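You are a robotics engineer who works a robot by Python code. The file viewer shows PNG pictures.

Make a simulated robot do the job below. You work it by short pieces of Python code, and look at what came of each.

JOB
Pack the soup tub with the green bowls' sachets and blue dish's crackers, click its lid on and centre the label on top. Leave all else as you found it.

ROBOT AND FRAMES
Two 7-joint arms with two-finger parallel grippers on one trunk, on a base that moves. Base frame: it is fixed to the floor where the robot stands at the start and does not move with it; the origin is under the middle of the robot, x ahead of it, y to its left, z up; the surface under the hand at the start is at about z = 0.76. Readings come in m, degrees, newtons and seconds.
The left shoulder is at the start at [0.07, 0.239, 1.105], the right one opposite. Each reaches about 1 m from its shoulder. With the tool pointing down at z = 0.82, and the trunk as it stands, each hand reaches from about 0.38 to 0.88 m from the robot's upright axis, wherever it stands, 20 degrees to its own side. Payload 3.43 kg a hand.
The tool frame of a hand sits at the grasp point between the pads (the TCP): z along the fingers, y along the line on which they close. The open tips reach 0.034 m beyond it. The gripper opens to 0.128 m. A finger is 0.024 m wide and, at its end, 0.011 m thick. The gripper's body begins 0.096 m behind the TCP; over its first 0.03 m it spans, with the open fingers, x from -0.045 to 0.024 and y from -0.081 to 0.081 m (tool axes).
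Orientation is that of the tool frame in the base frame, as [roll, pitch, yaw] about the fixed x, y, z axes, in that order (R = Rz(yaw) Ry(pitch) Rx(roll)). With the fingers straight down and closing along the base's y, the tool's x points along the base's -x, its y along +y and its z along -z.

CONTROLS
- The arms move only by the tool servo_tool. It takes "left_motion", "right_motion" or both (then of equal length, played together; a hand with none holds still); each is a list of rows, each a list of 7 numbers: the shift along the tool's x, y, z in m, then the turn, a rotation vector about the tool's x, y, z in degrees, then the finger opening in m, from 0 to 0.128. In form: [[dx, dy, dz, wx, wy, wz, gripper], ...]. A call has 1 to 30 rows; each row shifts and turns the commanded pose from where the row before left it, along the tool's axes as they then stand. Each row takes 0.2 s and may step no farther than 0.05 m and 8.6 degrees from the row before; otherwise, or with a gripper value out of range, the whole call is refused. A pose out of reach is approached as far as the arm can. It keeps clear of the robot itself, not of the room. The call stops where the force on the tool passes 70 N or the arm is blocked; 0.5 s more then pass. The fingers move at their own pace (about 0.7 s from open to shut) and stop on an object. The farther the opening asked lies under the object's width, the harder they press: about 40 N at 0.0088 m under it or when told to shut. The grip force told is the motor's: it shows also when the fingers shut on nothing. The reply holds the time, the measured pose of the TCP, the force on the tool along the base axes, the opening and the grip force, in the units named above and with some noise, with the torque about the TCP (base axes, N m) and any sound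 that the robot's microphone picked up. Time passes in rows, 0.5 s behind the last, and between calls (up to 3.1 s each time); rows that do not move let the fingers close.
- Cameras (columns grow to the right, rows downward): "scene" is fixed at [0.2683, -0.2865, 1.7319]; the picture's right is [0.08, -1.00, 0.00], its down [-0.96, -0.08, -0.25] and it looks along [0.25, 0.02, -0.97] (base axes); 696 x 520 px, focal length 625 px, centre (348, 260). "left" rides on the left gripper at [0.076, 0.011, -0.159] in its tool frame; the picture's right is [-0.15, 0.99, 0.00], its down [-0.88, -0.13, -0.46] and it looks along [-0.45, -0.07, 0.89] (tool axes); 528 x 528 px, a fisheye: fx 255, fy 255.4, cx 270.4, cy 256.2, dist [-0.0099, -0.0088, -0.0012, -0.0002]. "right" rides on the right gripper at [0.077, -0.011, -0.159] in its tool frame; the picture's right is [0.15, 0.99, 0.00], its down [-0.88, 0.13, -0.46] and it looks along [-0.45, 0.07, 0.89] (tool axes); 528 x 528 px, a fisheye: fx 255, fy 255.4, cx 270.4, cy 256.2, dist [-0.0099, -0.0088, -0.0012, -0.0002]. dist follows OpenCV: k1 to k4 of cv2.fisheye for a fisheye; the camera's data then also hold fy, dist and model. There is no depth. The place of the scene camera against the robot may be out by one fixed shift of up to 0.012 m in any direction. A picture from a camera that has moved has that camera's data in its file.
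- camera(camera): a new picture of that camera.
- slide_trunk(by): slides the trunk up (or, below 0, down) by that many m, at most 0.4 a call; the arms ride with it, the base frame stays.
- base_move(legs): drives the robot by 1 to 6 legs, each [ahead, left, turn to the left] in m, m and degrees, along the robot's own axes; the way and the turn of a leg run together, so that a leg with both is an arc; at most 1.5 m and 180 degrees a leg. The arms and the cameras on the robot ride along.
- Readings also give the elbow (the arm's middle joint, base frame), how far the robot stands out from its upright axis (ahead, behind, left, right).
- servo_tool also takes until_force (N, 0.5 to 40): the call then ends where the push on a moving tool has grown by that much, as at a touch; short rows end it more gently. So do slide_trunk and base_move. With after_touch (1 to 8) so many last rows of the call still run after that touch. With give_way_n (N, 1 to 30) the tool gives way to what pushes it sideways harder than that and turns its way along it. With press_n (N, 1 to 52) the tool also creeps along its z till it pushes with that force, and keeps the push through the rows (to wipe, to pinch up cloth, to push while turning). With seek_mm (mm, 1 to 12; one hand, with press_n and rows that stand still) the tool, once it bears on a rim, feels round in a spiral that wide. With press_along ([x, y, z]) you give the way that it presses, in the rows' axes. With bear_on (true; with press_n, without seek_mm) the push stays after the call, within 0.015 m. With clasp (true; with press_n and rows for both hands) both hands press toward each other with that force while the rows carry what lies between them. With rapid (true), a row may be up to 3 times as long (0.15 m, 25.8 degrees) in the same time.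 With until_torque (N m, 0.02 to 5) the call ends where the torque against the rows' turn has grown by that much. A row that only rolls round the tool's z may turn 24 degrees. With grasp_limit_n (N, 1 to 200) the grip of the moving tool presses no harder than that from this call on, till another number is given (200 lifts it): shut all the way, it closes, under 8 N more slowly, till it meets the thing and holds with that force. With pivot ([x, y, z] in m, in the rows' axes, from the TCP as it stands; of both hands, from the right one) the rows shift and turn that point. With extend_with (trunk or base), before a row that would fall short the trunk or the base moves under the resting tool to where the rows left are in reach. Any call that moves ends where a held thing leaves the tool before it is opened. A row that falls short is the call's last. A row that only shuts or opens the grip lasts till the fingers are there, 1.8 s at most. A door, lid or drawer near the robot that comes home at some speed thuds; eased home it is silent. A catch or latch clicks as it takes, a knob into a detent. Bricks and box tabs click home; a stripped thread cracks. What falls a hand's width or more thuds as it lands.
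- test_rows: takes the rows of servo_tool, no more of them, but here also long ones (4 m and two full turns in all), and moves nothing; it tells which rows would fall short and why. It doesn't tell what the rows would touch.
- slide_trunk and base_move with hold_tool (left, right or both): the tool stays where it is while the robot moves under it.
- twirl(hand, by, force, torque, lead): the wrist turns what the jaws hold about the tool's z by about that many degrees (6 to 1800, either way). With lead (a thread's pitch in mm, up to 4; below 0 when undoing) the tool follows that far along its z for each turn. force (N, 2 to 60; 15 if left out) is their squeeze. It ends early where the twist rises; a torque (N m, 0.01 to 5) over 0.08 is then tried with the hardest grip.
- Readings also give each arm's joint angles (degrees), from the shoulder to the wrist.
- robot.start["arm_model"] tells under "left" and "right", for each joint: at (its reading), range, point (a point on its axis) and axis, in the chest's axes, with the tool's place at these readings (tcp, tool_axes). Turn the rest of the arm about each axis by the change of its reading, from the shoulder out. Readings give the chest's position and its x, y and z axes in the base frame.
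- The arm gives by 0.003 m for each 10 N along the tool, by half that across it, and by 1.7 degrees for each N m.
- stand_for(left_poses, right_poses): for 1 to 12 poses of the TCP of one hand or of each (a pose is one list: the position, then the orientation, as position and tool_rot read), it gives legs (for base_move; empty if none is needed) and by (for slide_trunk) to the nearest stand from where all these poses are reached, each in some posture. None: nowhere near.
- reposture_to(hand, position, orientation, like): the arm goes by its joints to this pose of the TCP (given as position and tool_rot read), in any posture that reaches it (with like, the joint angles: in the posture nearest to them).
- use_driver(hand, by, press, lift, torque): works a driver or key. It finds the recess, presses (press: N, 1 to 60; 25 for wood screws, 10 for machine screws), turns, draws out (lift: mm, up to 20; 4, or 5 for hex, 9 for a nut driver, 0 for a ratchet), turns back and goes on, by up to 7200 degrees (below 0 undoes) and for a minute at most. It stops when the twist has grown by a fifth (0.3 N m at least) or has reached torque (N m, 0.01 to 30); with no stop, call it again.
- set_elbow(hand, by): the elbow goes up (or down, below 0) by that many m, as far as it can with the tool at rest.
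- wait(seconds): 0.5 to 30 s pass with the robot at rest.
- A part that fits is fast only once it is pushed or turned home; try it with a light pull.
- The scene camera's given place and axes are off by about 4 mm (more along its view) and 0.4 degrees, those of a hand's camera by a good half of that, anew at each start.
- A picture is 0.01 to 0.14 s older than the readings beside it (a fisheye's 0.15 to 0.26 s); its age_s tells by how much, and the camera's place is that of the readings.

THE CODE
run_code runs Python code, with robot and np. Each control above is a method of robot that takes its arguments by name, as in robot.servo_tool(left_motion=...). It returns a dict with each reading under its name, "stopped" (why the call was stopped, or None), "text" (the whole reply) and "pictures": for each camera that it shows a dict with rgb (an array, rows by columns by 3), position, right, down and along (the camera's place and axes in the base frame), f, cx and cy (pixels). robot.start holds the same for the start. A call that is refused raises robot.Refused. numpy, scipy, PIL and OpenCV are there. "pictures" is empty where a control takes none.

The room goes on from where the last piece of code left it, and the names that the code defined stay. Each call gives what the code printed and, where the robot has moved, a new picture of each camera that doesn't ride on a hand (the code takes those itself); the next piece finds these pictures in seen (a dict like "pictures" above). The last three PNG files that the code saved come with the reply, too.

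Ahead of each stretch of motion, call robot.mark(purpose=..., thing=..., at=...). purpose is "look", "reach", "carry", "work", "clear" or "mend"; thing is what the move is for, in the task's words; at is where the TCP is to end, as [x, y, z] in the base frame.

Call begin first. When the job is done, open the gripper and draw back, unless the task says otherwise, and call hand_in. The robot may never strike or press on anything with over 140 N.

Request:
begin()

```text
The code runs in /workdir/runs/start0.
time_s: 0.0
left_position: [0.6804, -0.055, 1.0745]
left_tool_rot: [180.0, 0.0, 180.0]
left_contact_force: [0.3, 0.5, 0.1]
left_ft_torque: [0.01, 0.01, -0.01]
left_gripper_width: 0.1278
left_grip_force: 0.0
left_joint angles: [103.0, -0.1, -77.1, 57.1, -85.8, 107.6, -120.7]
left_elbow: [0.4867, 0.2073, 1.2084]
right_position: [0.4231, -0.6201, 1.033]
right_tool_rot: [179.9, -0.1, -180.0]
right_contact_force: [0.0, -0.1, 0.2]
right_ft_torque: [-0.02, 0.0, 0.0]
right_gripper_width: 0.1277
right_grip_force: 0.0
right_joint angles: [8.0, 108.5, -1.3, 101.2, 109.2, -93.0, 10.2]
right_elbow: [0.0847, -0.6445, 1.2454]
trunk travel left (down, up): [-0.585, 0.355]
robot x, y, heading: [-0.0004, -0.0022, 0.0]
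stands out: [0.735, 0.299, 0.3, 0.722]
chest position: [0.0042, -0.0024, 1.1044]
chest axes: [[1.0, 0.0, -0.0036], [0.0, 1.0, 0.0025], [0.0036, -0.0025, 1.0]]
at 0 s; pictures: scene
```

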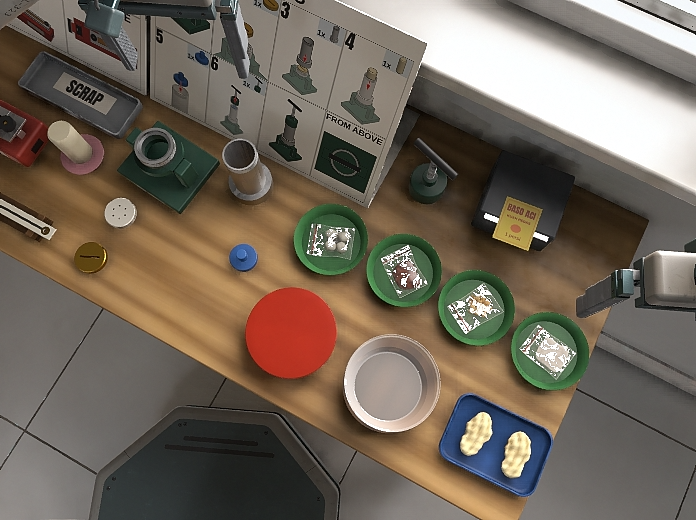

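```python
from PIL import Image
import cv2
print(robot.start.keys())
print(robot.start['arm_model'])
s=robot.start['pictures']['scene']
print({k:v for k,v in s.items() if k!='rgb'})
Image.fromarray(s['rgb']).crop((220,120,696,520)).resize((476*3,400*3),Image.LANCZOS).save('s0.png')
for c in ['left','right']:
    r=robot.camera(camera=c)
    p=r['pictures'][c]
    print({k:v for k,v in p.items() if k!='rgb'})
    Image.fromarray(p['rgb']).resize((1056,1056),Image.LANCZOS).save(c+'0.png')
    globals()[c+'0']=p
```

```text
dict_keys(['stopped', 'text', 'time_s', 'left_position', 'left_tool_rot', 'left_contact_force', 'left_ft_torque', 'left_gripper_width', 'left_grip_force', 'left_joint angles', 'left_elbow', 'right_position', 'right_tool_rot', 'right_contact_force', 'right_ft_torque', 'right_gripper_width', 'right_grip_force', 'right_joint angles', 'right_elbow', 'trunk travel left (down, up)', 'robot x, y, heading', 'stands out', 'chest position', 'chest axes', 'pictures', 'arm_model'])
{'left': {'at': [103.01, -0.11, -77.06, 57.09, -85.84, 107.61, -120.68], 'range': [[-66.0, 170.0], [-23.0, 147.0], [-147.0, 147.0], [2.0, 144.0], [-164.0, 164.0], [-115.0, 115.0], [-172.0, 172.0]], 'point': [[0.0661, 0.166, 0.0002], [0.0661, 0.2422, 0.0], [0.1912, 0.242, 0.0294], [0.4814, 0.2098, 0.1051], [0.5612, 0.1388, 0.1408], [0.672, -0.0485, 0.2115], [0.6724, -0.0487, 0.1565]], 'axis': [[0.0, -1.0, 0.0025], [-0.2286, 0.0024, 0.9735], [-0.9735, 0.0014, -0.2286], [0.2224, -0.2262, -0.9483], [-0.4844, 0.8185, -0.3088], [0.86, 0.5102, 0.0035], [-0.0064, 0.0038, 1.0]], 'slides': [False, False, False, False, False, False, False], 'tcp': [0.6735, -0.0494, -0.0245], 'tool_axes': [[-1.0, -0.0001, -0.0064], [0.0, 1.0, -0.0038], [0.0064, -0.0038, -1.0]]}, 'right': {'at': [8.01, 108.47, -1.3,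 101.17, 109.24, -93.03, 10.19], 'range': [[-66.0, 170.0], [-23.0, 147.0], [-147.0, 147.0], [2.0, 144.0], [-164.0, 164.0], [-115.0, 115.0], [-172.0, 172.0]], 'point': [[0.0661, -0.1606, 0.001], [0.0661, -0.2367, 0.0012], [0.0602, -0.3585, 0.0418], [0.0791, -0.643, 0.1405], [0.1897, -0.6543, 0.1576], [0.4146, -0.6138, 0.1709], [0.4149, -0.614, 0.1159]], 'axis': [[0.0, -1.0, 0.0025], [-0.9897, -0.0003, -0.1429], [-0.0453, -0.9477, 0.3159], [-0.1131, 0.319, 0.941], [0.9825, 0.1769, 0.0581], [0.1769, -0.9842, 0.0048], [0.0061, -0.0037, -1.0]], 'slides': [False, False, False, False, False, False, False], 'tcp': [0.416, -0.6147, -0.0651], 'tool_axes': [[-1.0, 0.0, -0.0061], [0.0, 1.0, -0.0037], [0.0061, -0.0037, -1.0]]}}
{'position': array([ 0.2683, -0.2865,  1.7319]), 'right': array([ 0.0788, -0.9969,  0.    ]), 'down': array([-0.9644, -0.0762, -0.2532]), 'along': array([ 0.2524,  0.0199, -0.9674]), 'f': 624.9, 'cx': 348.0, 'cy': 260.0, 'age_s': 0.074}
{'position': array([ 0.6049, -0.044 ,  1.2331]), 'right': array([1.464e-01, 9.892e-01, 1.000e-04]), 'down': array([ 0.8812, -0.1305,  0.4544]), 'along': array([ 0.4495, -0.0664, -0.8908]), 'f': 255.0, 'cx': 270.4, 'cy': 256.2, 'fy': 255.4, 'dist': array([-0.0099, -0.0088, -0.0012, -0.0002]), 'model': 'fisheye', 'age_s': 0.176}
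{'position': array([ 0.3478, -0.6311,  1.1928]), 'right': array([-0.1451,  0.9894,  0.0027]), 'down': array([0.8807, 0.1279, 0.456 ]), 'along': array([ 0.4508,  0.0686, -0.89  ]), 'f': 255.0, 'cx': 270.4, 'cy': 256.2, 'fy': 255.4, 'dist': array([-0.0099, -0.0088, -0.0012, -0.0002]), 'model': 'fisheye', 'age_s': 0.187}
at 0 s; pictures: s0.png, left0.png, right0.png
```

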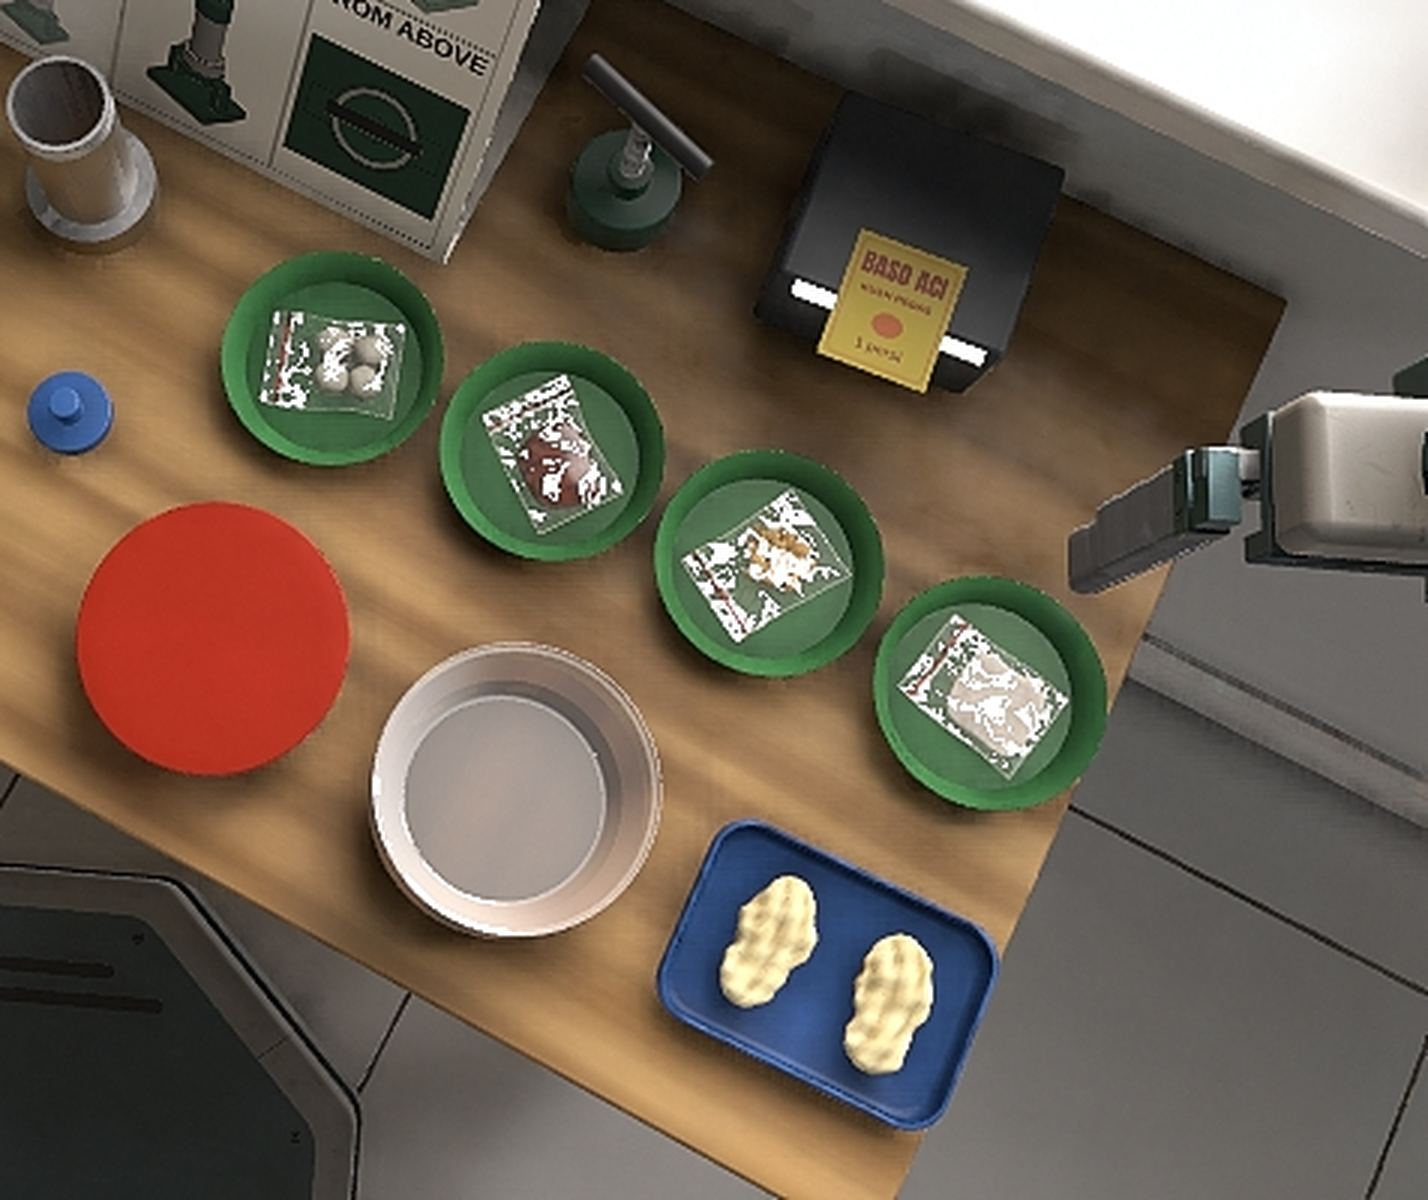

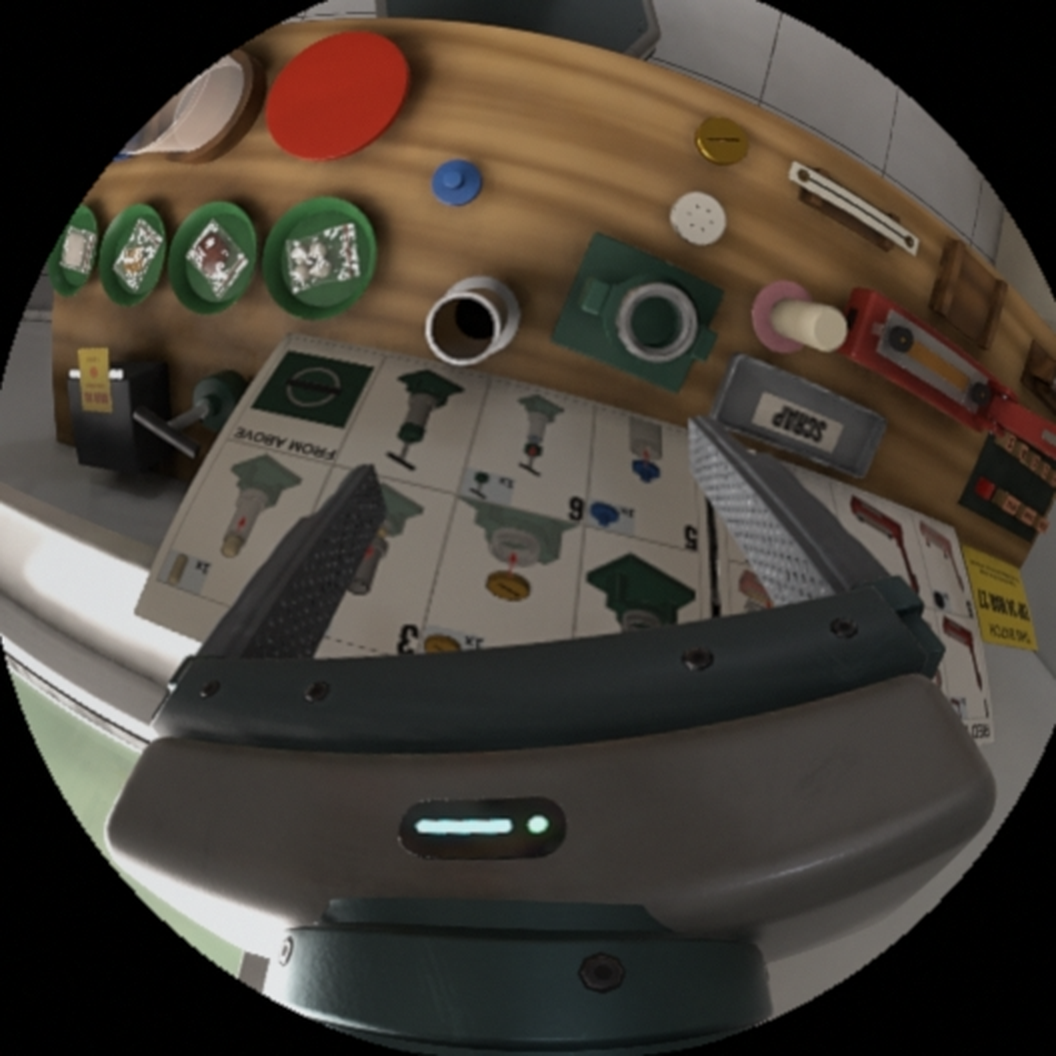

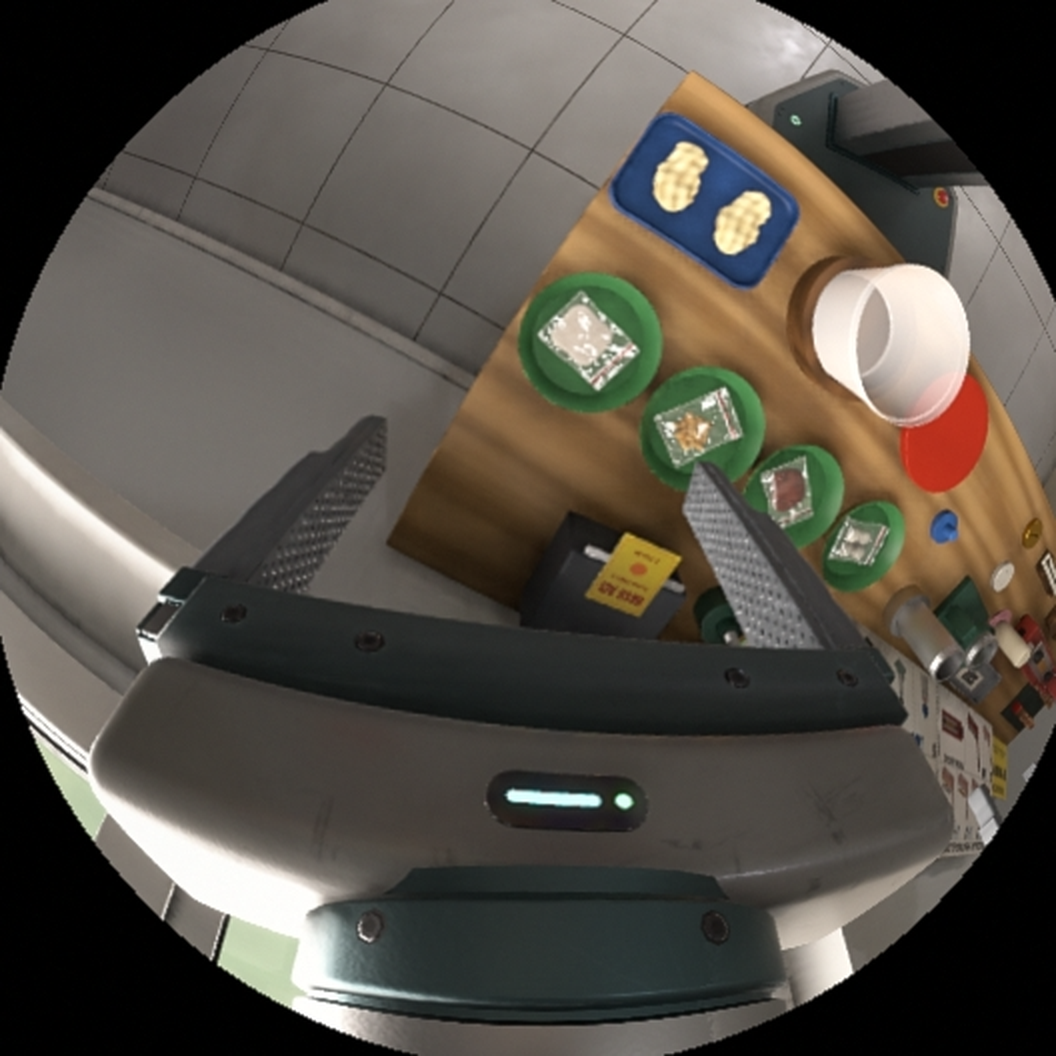

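```python
from scipy.spatial.transform import Rotation as Rot
from scipy.optimize import least_squares
np.set_printoptions(precision=4,suppress=True)
scene0=s
def ray(p,u,v):
    if p.get('model')=='fisheye':
        xd=(u-p['cx'])/p['f']; yd=(v-p['cy'])/p['fy']
        rd=np.hypot(xd,yd); th=rd; k=p['dist']
        for _ in range(30):
            th=rd/(1+k[0]*th**2+k[1]*th**4+k[2]*th**6+k[3]*th**8)
        d=np.array([np.sin(th)*xd/max(rd,1e-9),np.sin(th)*yd/max(rd,1e-9),np.cos(th)])
    else:
        d=np.array([(u-p['cx'])/p['f'],(v-p['cy'])/p['f'],1.])
    w=d[0]*np.array(p['right'])+d[1]*np.array(p['down'])+d[2]*np.array(p['along'])
    return w/np.linalg.norm(w)
def proj(p,X):
    X=np.atleast_2d(X)-np.array(p['position'])
    x=X@p['right'];y=X@p['down'];z=X@p['along']
    if p.get('model')=='fisheye':
        r=np.hypot(x,y);th=np.arctan2(r,z);k=p['dist']
        td=th*(1+k[0]*th**2+k[1]*th**4+k[2]*th**6+k[3]*th**8)
        return np.stack([p['cx']+p['f']*td*x/r,p['cy']+p['fy']*td*y/r],1)
    return np.stack([p['cx']+p['f']*x/z,p['cy']+p['f']*y/z],1)
def onz(p,u,v,z):
    d=ray(p,u,v);o=np.array(p['position']);return o+d*(z-o[2])/d[2]
def tri(*obs):
    A=np.zeros((3,3));b=np.zeros(3)
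    for p,u,v in obs:
        d=ray(p,u,v);M=np.eye(3)-np.outer(d,d);A+=M;b+=M@np.array(p['position'])
    X=np.linalg.solve(A,b)
    return X,[np.round(proj(p,X)[0]-[u,v],1) for p,u,v in obs]
def crop(p,box,k,name,pts=None):
    im=Image.fromarray(p['rgb']).crop(box).resize(((box[2]-box[0])*k,(box[3]-box[1])*k),Image.BICUBIC)
    a=np.array(im)
    if pts is not None:
        for u,v in pts:
            cv2.circle(a,(int((u-box[0]+.5)*k),int((v-box[1]+.5)*k)),1,(0,255,255),-1)
    Image.fromarray(a).save(name)
S=lambda x,y:(scene0,220+x/3-.5,120+y/3-.5)
R0=lambda x,y:(right0,x/2-.5,y/2-.5)
L0=lambda x,y:(left0,x/2-.5,y/2-.5)
print('table corner',tri(S(1286,299),R0(388,542)))
print('label',tri(S(862,229),R0(641,618),L0(111,410)),tri(S(968,266),R0(586,598),L0(83,411)),tri(S(925,392),R0(625,532),L0(78,349)),tri(S(817,352),R0(681,558),L0(108,348)),sep='\n')
print('blue knob',tri(S(65,402),R0(951,527),L0(455,179)))
print('cr1',tri(S(770,940),R0(743,222)))
print('cr2',tri(S(890,1003),R0(681,177)))
crop(scene0,(230,270,460,450),5,'a.png')
crop(right0,(380,110,520,270),7,'b.png')
crop(left0,(50,0,220,100),7,'c.png')
```

```text
table corner (array([ 0.6312, -0.7529,  0.7492]), [array([-1.6,  1.2]), array([-1.1,  0.9])])
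label
(array([ 0.6169, -0.5006,  0.8429]), [array([0.7, 1.4]), array([0.4, 0.6]), array([0.3, 0.4])])
(array([ 0.6026, -0.5542,  0.8418]), [array([0.7, 0.9]), array([0.1, 1. ]), array([ 0.4, -0.2])])
(array([ 0.5353, -0.5343,  0.8402]), [array([1.3, 1.2]), array([0.5, 1.1]), array([ 0.5, -0.1])])
(array([ 0.5527, -0.4807,  0.8395]), [array([1.1, 0.7]), array([0.5, 0.6]), array([ 0.5, -0.1])])
blue knob (array([ 0.5079, -0.1016,  0.782 ]), [array([1.7, 3.6]), array([0., 2.]), array([1.4, 0.3])])
cr1 (array([ 0.2699, -0.4754,  0.779 ]), [array([0. , 0.1]), array([0. , 0.1])])
cr2 (array([ 0.2456, -0.5339,  0.7795]), [array([-0.2, -0.4]), array([-0.1, -0.4])])
at 0 s; pictures: a.png, b.png, c.png
```

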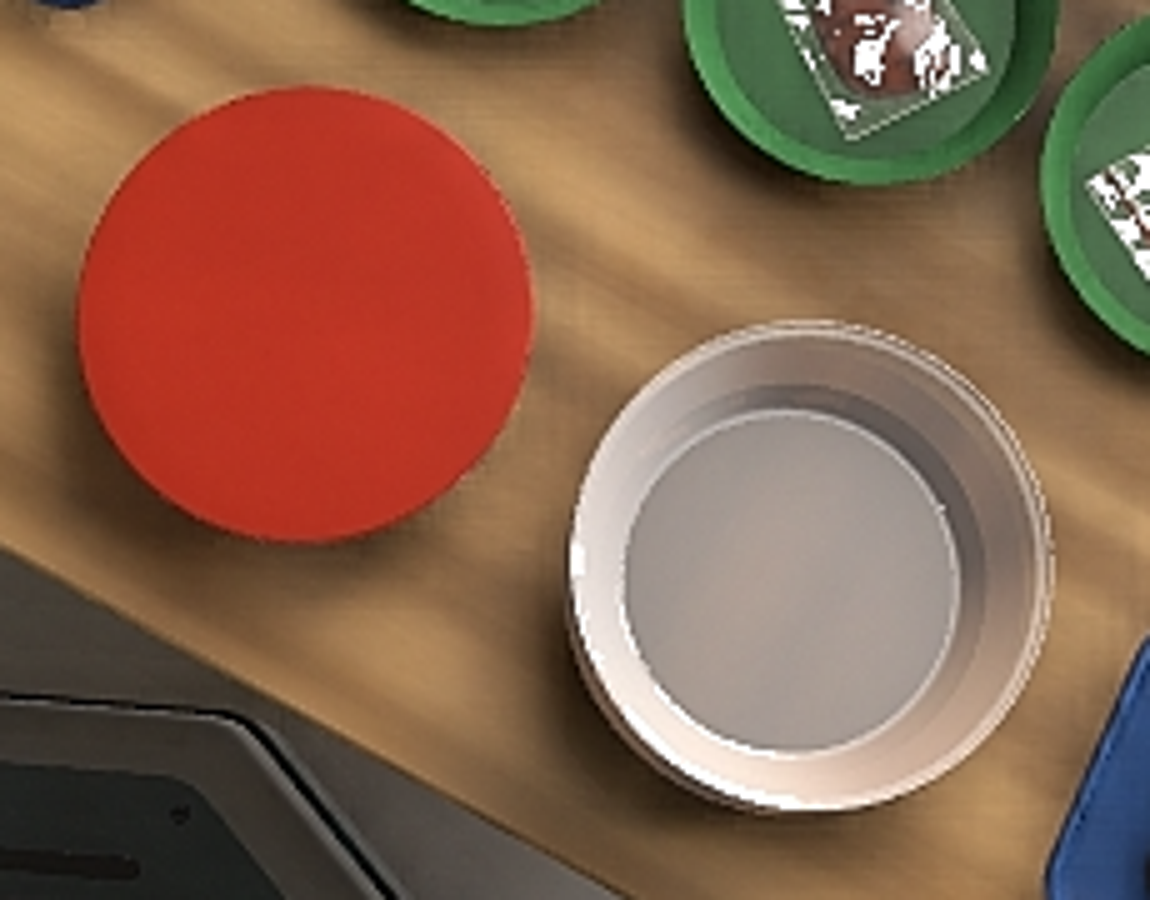

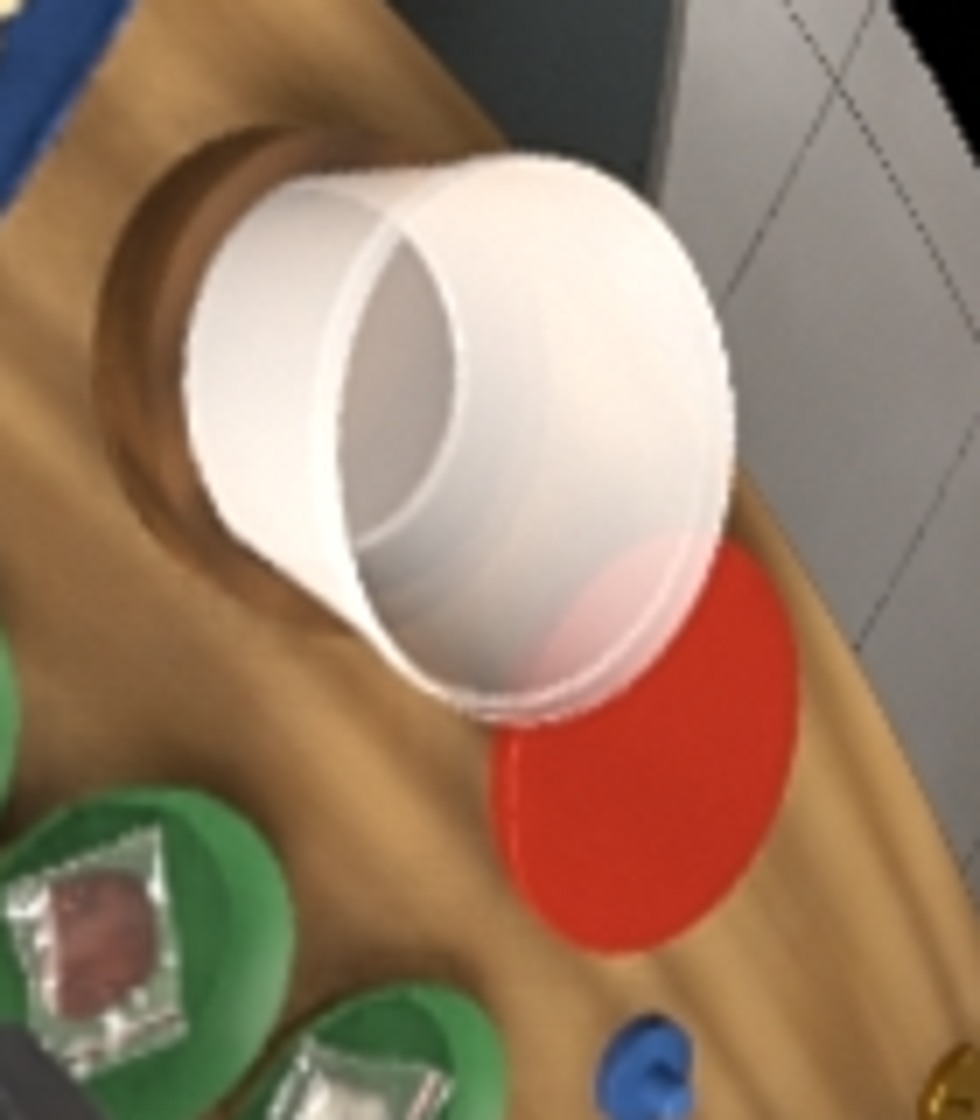

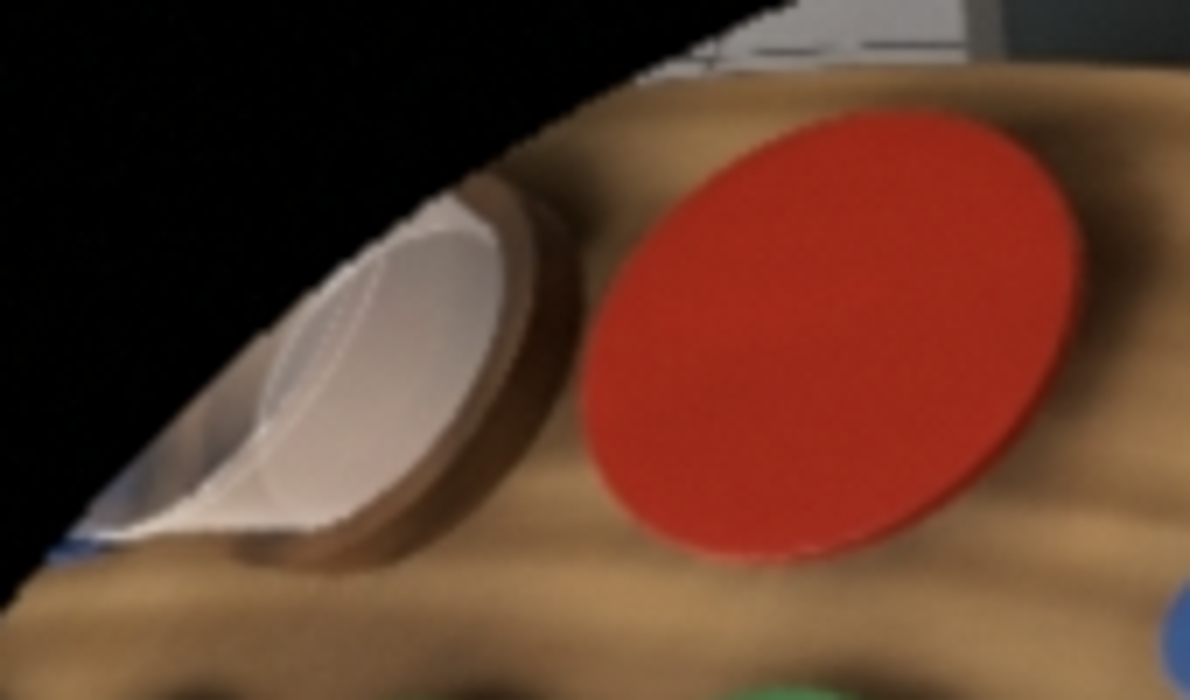

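```python
def circ(c,r,n=360):
    a=np.linspace(0,2*np.pi,n,endpoint=False)
    return np.array(c)+r*np.stack([np.cos(a),np.sin(a),0*a],1)
def fitcirc(obs,x0,fix=None):
    def res(x):
        out=[]
        for p,pts in obs:
            for u,v in pts:
                X=onz(p,u,v,x[2]); out.append(np.hypot(*(X[:2]-x[:2]))-x[3])
        if fix:
            for i,val in fix.items(): out.append(100*(x[i]-val))
        return np.array(out)*1000
    r=least_squares(res,x0,loss='soft_l1')
    return r.x,np.std(r.fun)
def redmask(p):
    a=p['rgb'].astype(float)
    return ((a[...,0]>2.3*a[...,1])&(a[...,0]>2.3*a[...,2])&(a[...,0]>90)).astype(np.uint8)
def contour_at(m,u,v):
    cs,_=cv2.findContours(m,cv2.RETR_EXTERNAL,cv2.CHAIN_APPROX_NONE)
    for c in cs:
        if cv2.pointPolygonTest(c,(u,v),False)>0: return c[:,0,:].astype(float)
cs=contour_at(redmask(scene0),291,332); cl=contour_at(redmask(left0),169,48)
def B(box,k,pts): return [(box[0]+x/k-.5,box[1]+y/k-.5) for x,y in pts]
cr=B((380,110),7,[(770,575),(795,640),(799,700),(780,800),(740,880),(680,938),(620,953),(560,925),(522,850),(510,770)])
print('lid',fitcirc([(scene0,cs[::6]),(left0,cl[::6]),(right0,cr)],[.4,-.2,.8,.065]))
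print('lid',fitcirc([(scene0,cs[::6]),(right0,cr)],[.4,-.2,.8,.065]))
ts=B((230,270),5,[(810,319),(900,335),(980,390),(1035,470),(1054,570),(1030,675),(970,750),(890,797),(810,809),(720,790),(640,735),(585,655),(568,565),(590,465),(645,385),(720,337)])
tr=B((380,110),7,[(520,154),(600,175),(680,250),(725,350),(735,440),(722,540),(680,630),(610,700),(520,725),(440,700),(370,630),(325,520),(315,420),(335,300),(385,215),(450,167)])
print('tub',fitcirc([(scene0,ts),(right0,tr)],[.35,-.34,.86,.065]))
tb=B((230,270),5,[(790,410),(880,437),(945,515),(958,580),(935,665),(880,722),(790,750),(700,720),(640,650),(623,580),(645,495),(710,430)])
trb=B((380,110),7,[(320,182),(400,225),(450,310),(460,390),(435,480),(390,530),(250,210),(200,300),(188,380),(205,470)])
print('tub bottom',fitcirc([(scene0,tb),(right0,trb)],[.35,-.34,.78,.05]))
def greenmask(p):
    a=p['rgb'].astype(float)
    m=((a[...,1]>1.25*a[...,0])&(a[...,1]>1.25*a[...,2])).astype(np.uint8)
    return m
gs=greenmask(scene0); gr=greenmask(right0); gl=greenmask(left0)
Image.fromarray(np.hstack([gr,gl])*255).save('a.png')
c4=contour_at(gr,295,171)
c1=contour_at(gl,160,129)
def near(c,u,v,r0,r1):
    d=np.hypot(c[:,0]-u,c[:,1]-v);return c[(d>r0)&(d<r1)]
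allc=np.vstack([c[:,0,:] for c in cv2.findContours(gs,cv2.RETR_EXTERNAL,cv2.CHAIN_APPROX_NONE)[0]]).astype(float)
bc=[(330.5,239),(403.5,270),(476,307),(549.5,350.5)]
print('b4',fitcirc([(scene0,near(allc,*bc[3],34,41)[::4]),(right0,near(c4,295,171,30,39)[::4])],[.37,-.58,.79,.06]))
print('b1',fitcirc([(scene0,near(allc,*bc[0],33,39)[::4]),(left0,near(c1,160,129,24,35)[::4])],[.54,-.24,.79,.06]))
crop(scene0,(285,195,450,315),8,'a.png')
crop(scene0,(430,260,595,400),8,'b.png')
crop(right0,(250,120,430,290),7,'c.png')
```

```text
lid (array([ 0.3936, -0.1915,  0.8022,  0.0672]), np.float64(1.6622494133740644))
lid (array([ 0.3941, -0.1897,  0.7979,  0.0677]), np.float64(0.7301963946066938))
tub (array([ 0.3282, -0.3415,  0.8701,  0.0661]), np.float64(1.3720529733664246))
tub bottom (array([ 0.3287, -0.3416,  0.7725,  0.0499]), np.float64(1.6930015538306458))
b4 (array([ 0.3992, -0.582 ,  0.7812,  0.0577]), np.float64(0.9219492127314335))
b1 (array([ 0.546 , -0.2367,  0.7915,  0.0572]), np.float64(1.134373304198865))
at 0 s; pictures: a.png, b.png, c.png
```

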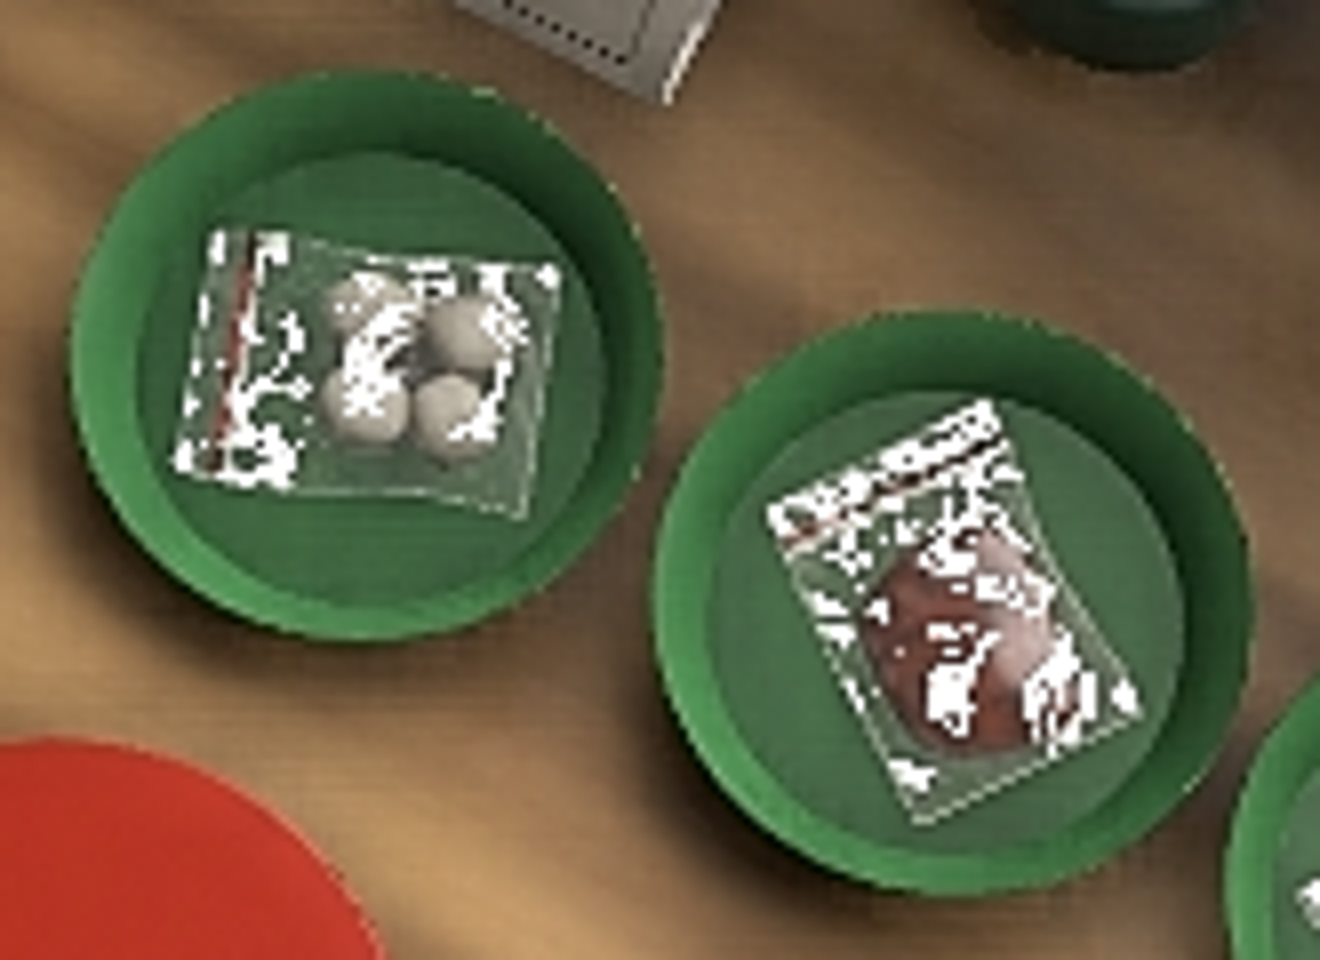

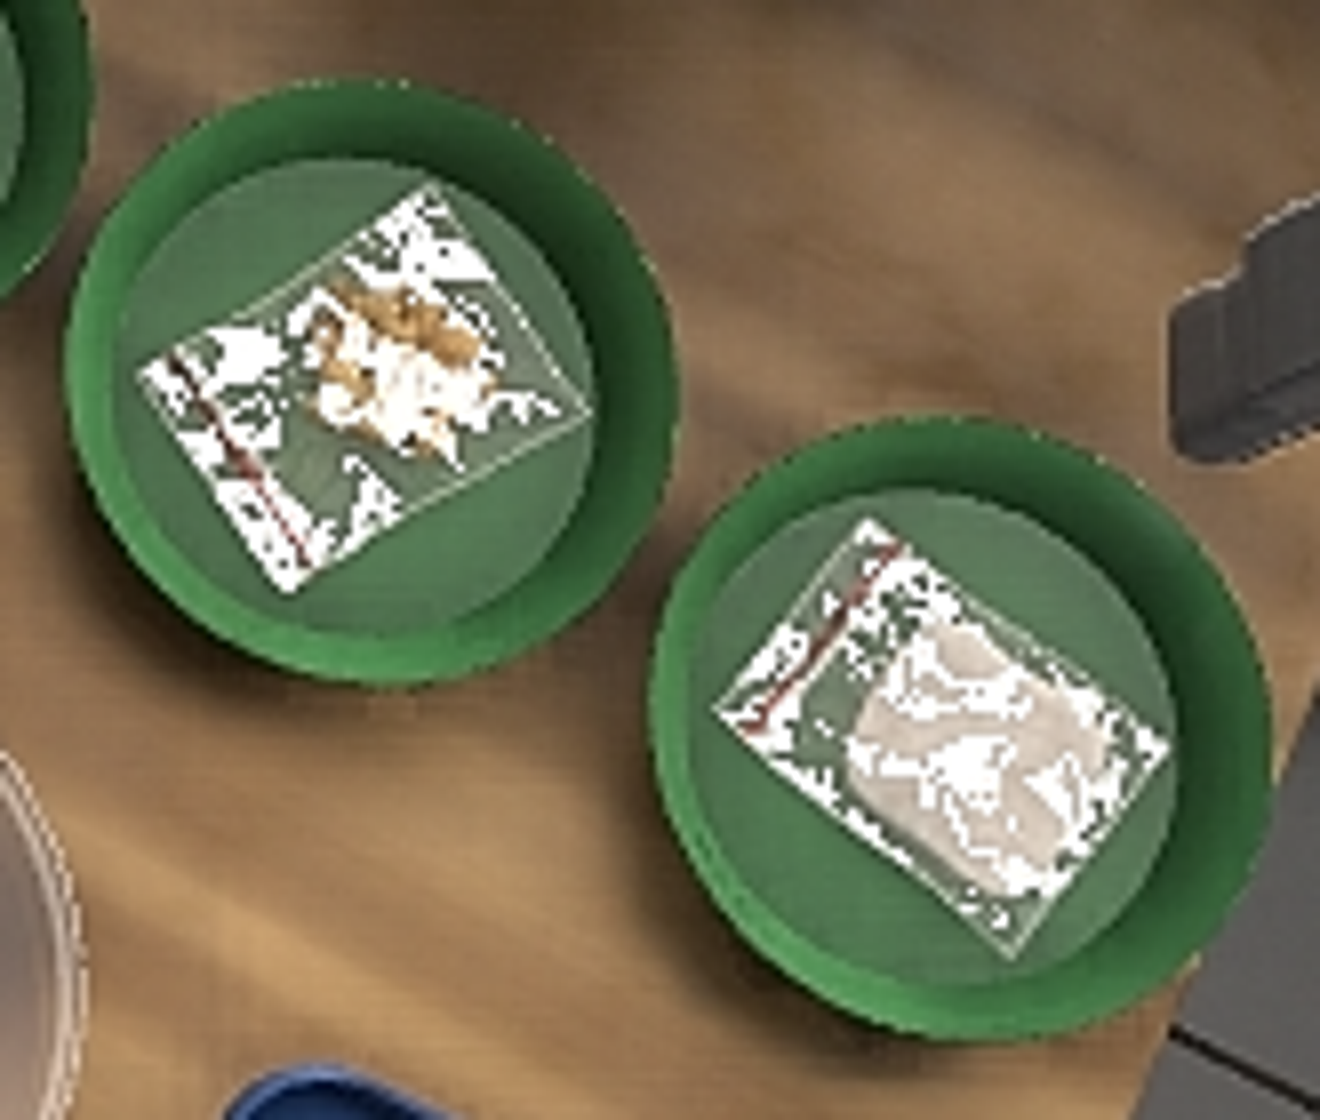

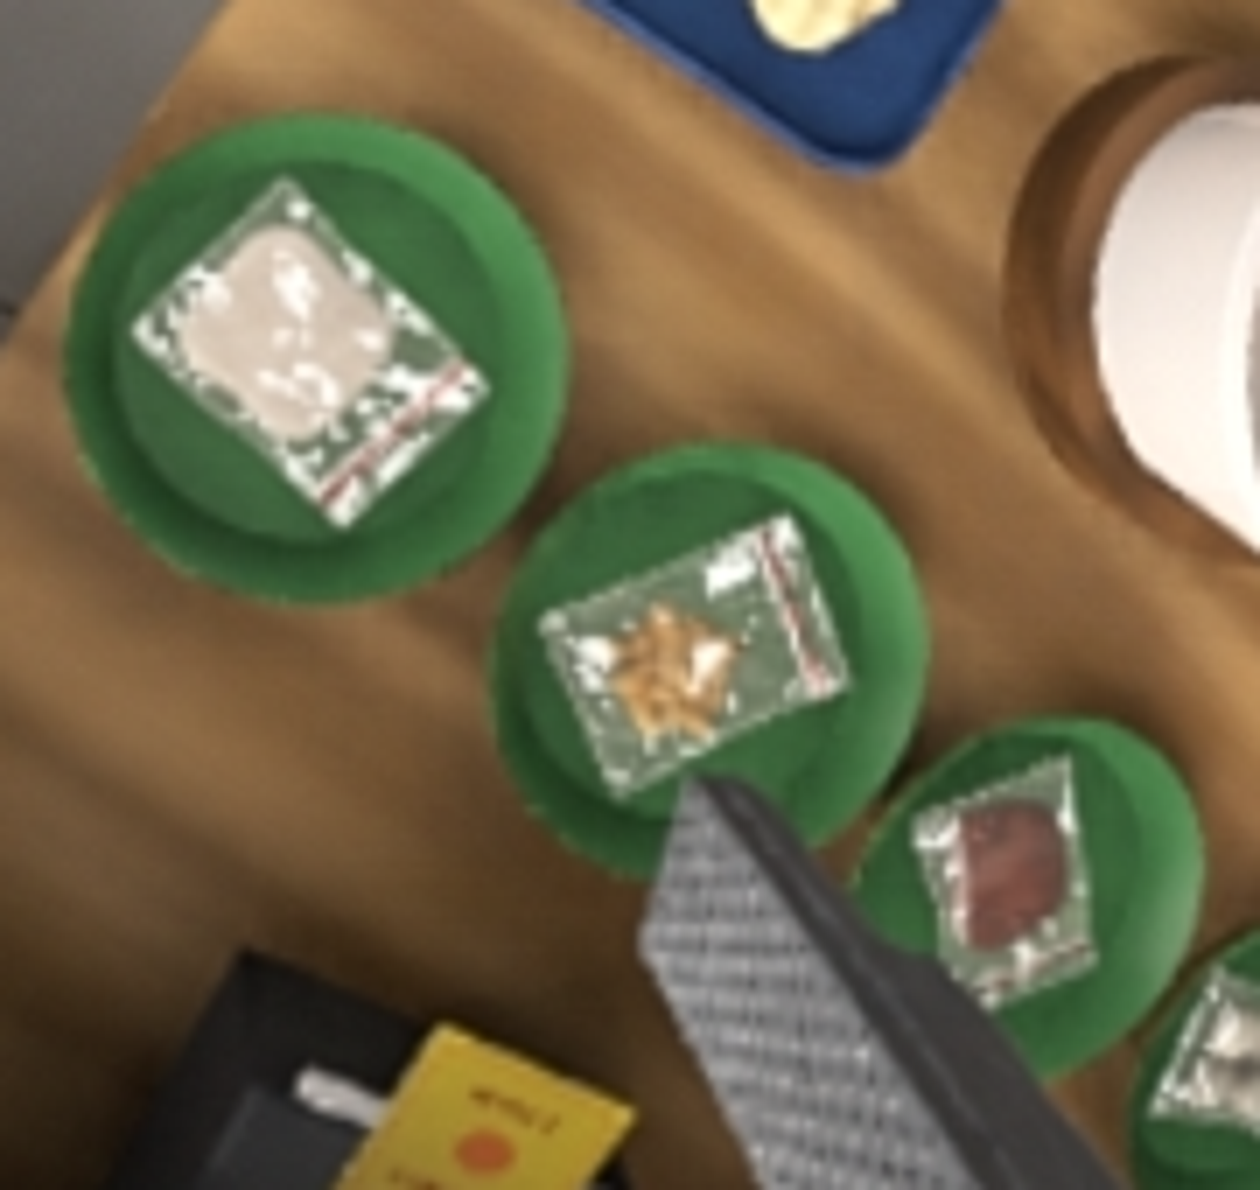

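```python
def O(p,box,k): return lambda x,y:(p,box[0]+x/k-.5,box[1]+y/k-.5)
A_=O(scene0,(285,195),8);B_=O(scene0,(430,260),8);C_=O(right0,(250,120),7)
pairs={4:[(B_(866,515),C_(343,530)),(B_(1172,745),C_(130,332)),(B_(1012,958),C_(286,177)),(B_(715,712),C_(492,387))],
3:[(B_(137,372),C_(848,690)),(B_(432,182),C_(618,800)),(B_(592,412),C_(538,622)),(B_(288,597),C_(788,512))],
2:[(A_(765,510),C_(1097,962)),(A_(1143,715),C_(912,820)),(A_(922,825),C_(1068,757))]}
for k,v in pairs.items():
    print(k)
    for a,b in v: print(tri(a,b))
sc={1:[A_(212,228),A_(562,265),A_(525,518),A_(172,472)],2:[A_(988,397),A_(1143,715),A_(922,825),A_(765,510)],3:[a for a,b in pairs[3]],4:[a for a,b in pairs[4]]}
sach={}
for k,v in sc.items():
    P=np.array([onz(*o,0.768) for o in v])
    L=(P[1]-P[0]+P[2]-P[3])/2; W=(P[3]-P[0]+P[2]-P[1])/2
    sach[k]=(P.mean(0),np.degrees(np.arctan2(L[1],L[0])))
    print(k,P.mean(0),np.linalg.norm(L),np.linalg.norm(W),sach[k][1])
for b in bc: print(onz(scene0,*b,0.785))
print('card top corner',tri((scene0,426.5,43),L0(136,610)))
print('card bottom corner',tri(S(443,263),L0(288,335)))
print('T handle',tri(S(592,62),L0(193,452)),tri(S(705,170),L0(137,410)))
print('table edge',onz(scene0,0,251,.757),onz(scene0,470,505,.757),onz(scene0,519,519,.757))
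crop(scene0,(430,380,570,510),8,'a.png')
crop(right0,(295,25,420,155),8,'b.png')
crop(left0,(20,160,130,250),10,'c.png')
```

```text
4
(array([ 0.4405, -0.5681,  0.7694]), [array([0., 0.]), array([0., 0.])])
(array([ 0.4002, -0.6261,  0.7709]), [array([0. , 0.2]), array([0. , 0.1])])
(array([ 0.3579, -0.5959,  0.7695]), [array([0. , 0.1]), array([0., 0.])])
(array([ 0.3995, -0.539 ,  0.7704]), [array([0. , 0.3]), array([-0. ,  0.3])])
3
(array([ 0.4581, -0.4264,  0.7676]), [array([ 0.1, -0.1]), array([ 0. , -0.1])])
(array([ 0.4997, -0.4827,  0.7686]), [array([-0.1,  0.3]), array([-0.1,  0.3])])
(array([ 0.4562, -0.515 ,  0.7684]), [array([-0. ,  0.4]), array([-0.1,  0.3])])
(array([ 0.4153, -0.4569,  0.7693]), [array([0. , 0.3]), array([-0. ,  0.2])])
2
(array([ 0.5254, -0.3173,  0.7677]), [array([-0.2,  0.8]), array([-0.2,  0.6])])
(array([ 0.4914, -0.3949,  0.7661]), [array([ 0.1, -0.1]), array([ 0. , -0.1])])
(array([ 0.4647, -0.3524,  0.7677]), [array([-0. ,  0.4]), array([-0.1,  0.3])])
1 [ 0.5495 -0.236   0.768 ] 0.0712180250917193 0.05254798298689645 -92.47895158435209
2 [ 0.5091 -0.3563  0.768 ] 0.07102666075765844 0.0500437789929414 -150.95405540507693
3 [ 0.4578 -0.4704  0.768 ] 0.07090527129894922 0.053063597227886776 -53.911142372355386
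4 [ 0.4    -0.5829  0.768 ] 0.07077548956386007 0.051235666091842214 -125.47181273429135
[ 0.5474 -0.2368  0.785 ]
[ 0.5061 -0.3546  0.785 ]
[ 0.4564 -0.4689  0.785 ]
[ 0.3986 -0.5813  0.785 ]
card top corner (array([ 0.7443, -0.3496,  1.0271]), [array([-0.1,  1.7]), array([0.1, 1.5])])
card bottom corner (array([ 0.609 , -0.2912,  0.7755]), [array([ 0.3, -0.4]), array([ 0.2, -0.3])])
T handle (array([ 0.6769, -0.3554,  0.8895]), [array([-0. ,  0.2]), array([-0. ,  0.2])]) (array([ 0.6253, -0.4127,  0.8866]), [array([-0.2,  0.6]), array([-0.1,  0.5])])
table edge [0.4933 0.2963 0.757 ] [ 0.1675 -0.4735  0.757 ] [ 0.154  -0.5451  0.757 ]
at 0 s; pictures: a.png, b.png, c.png
```

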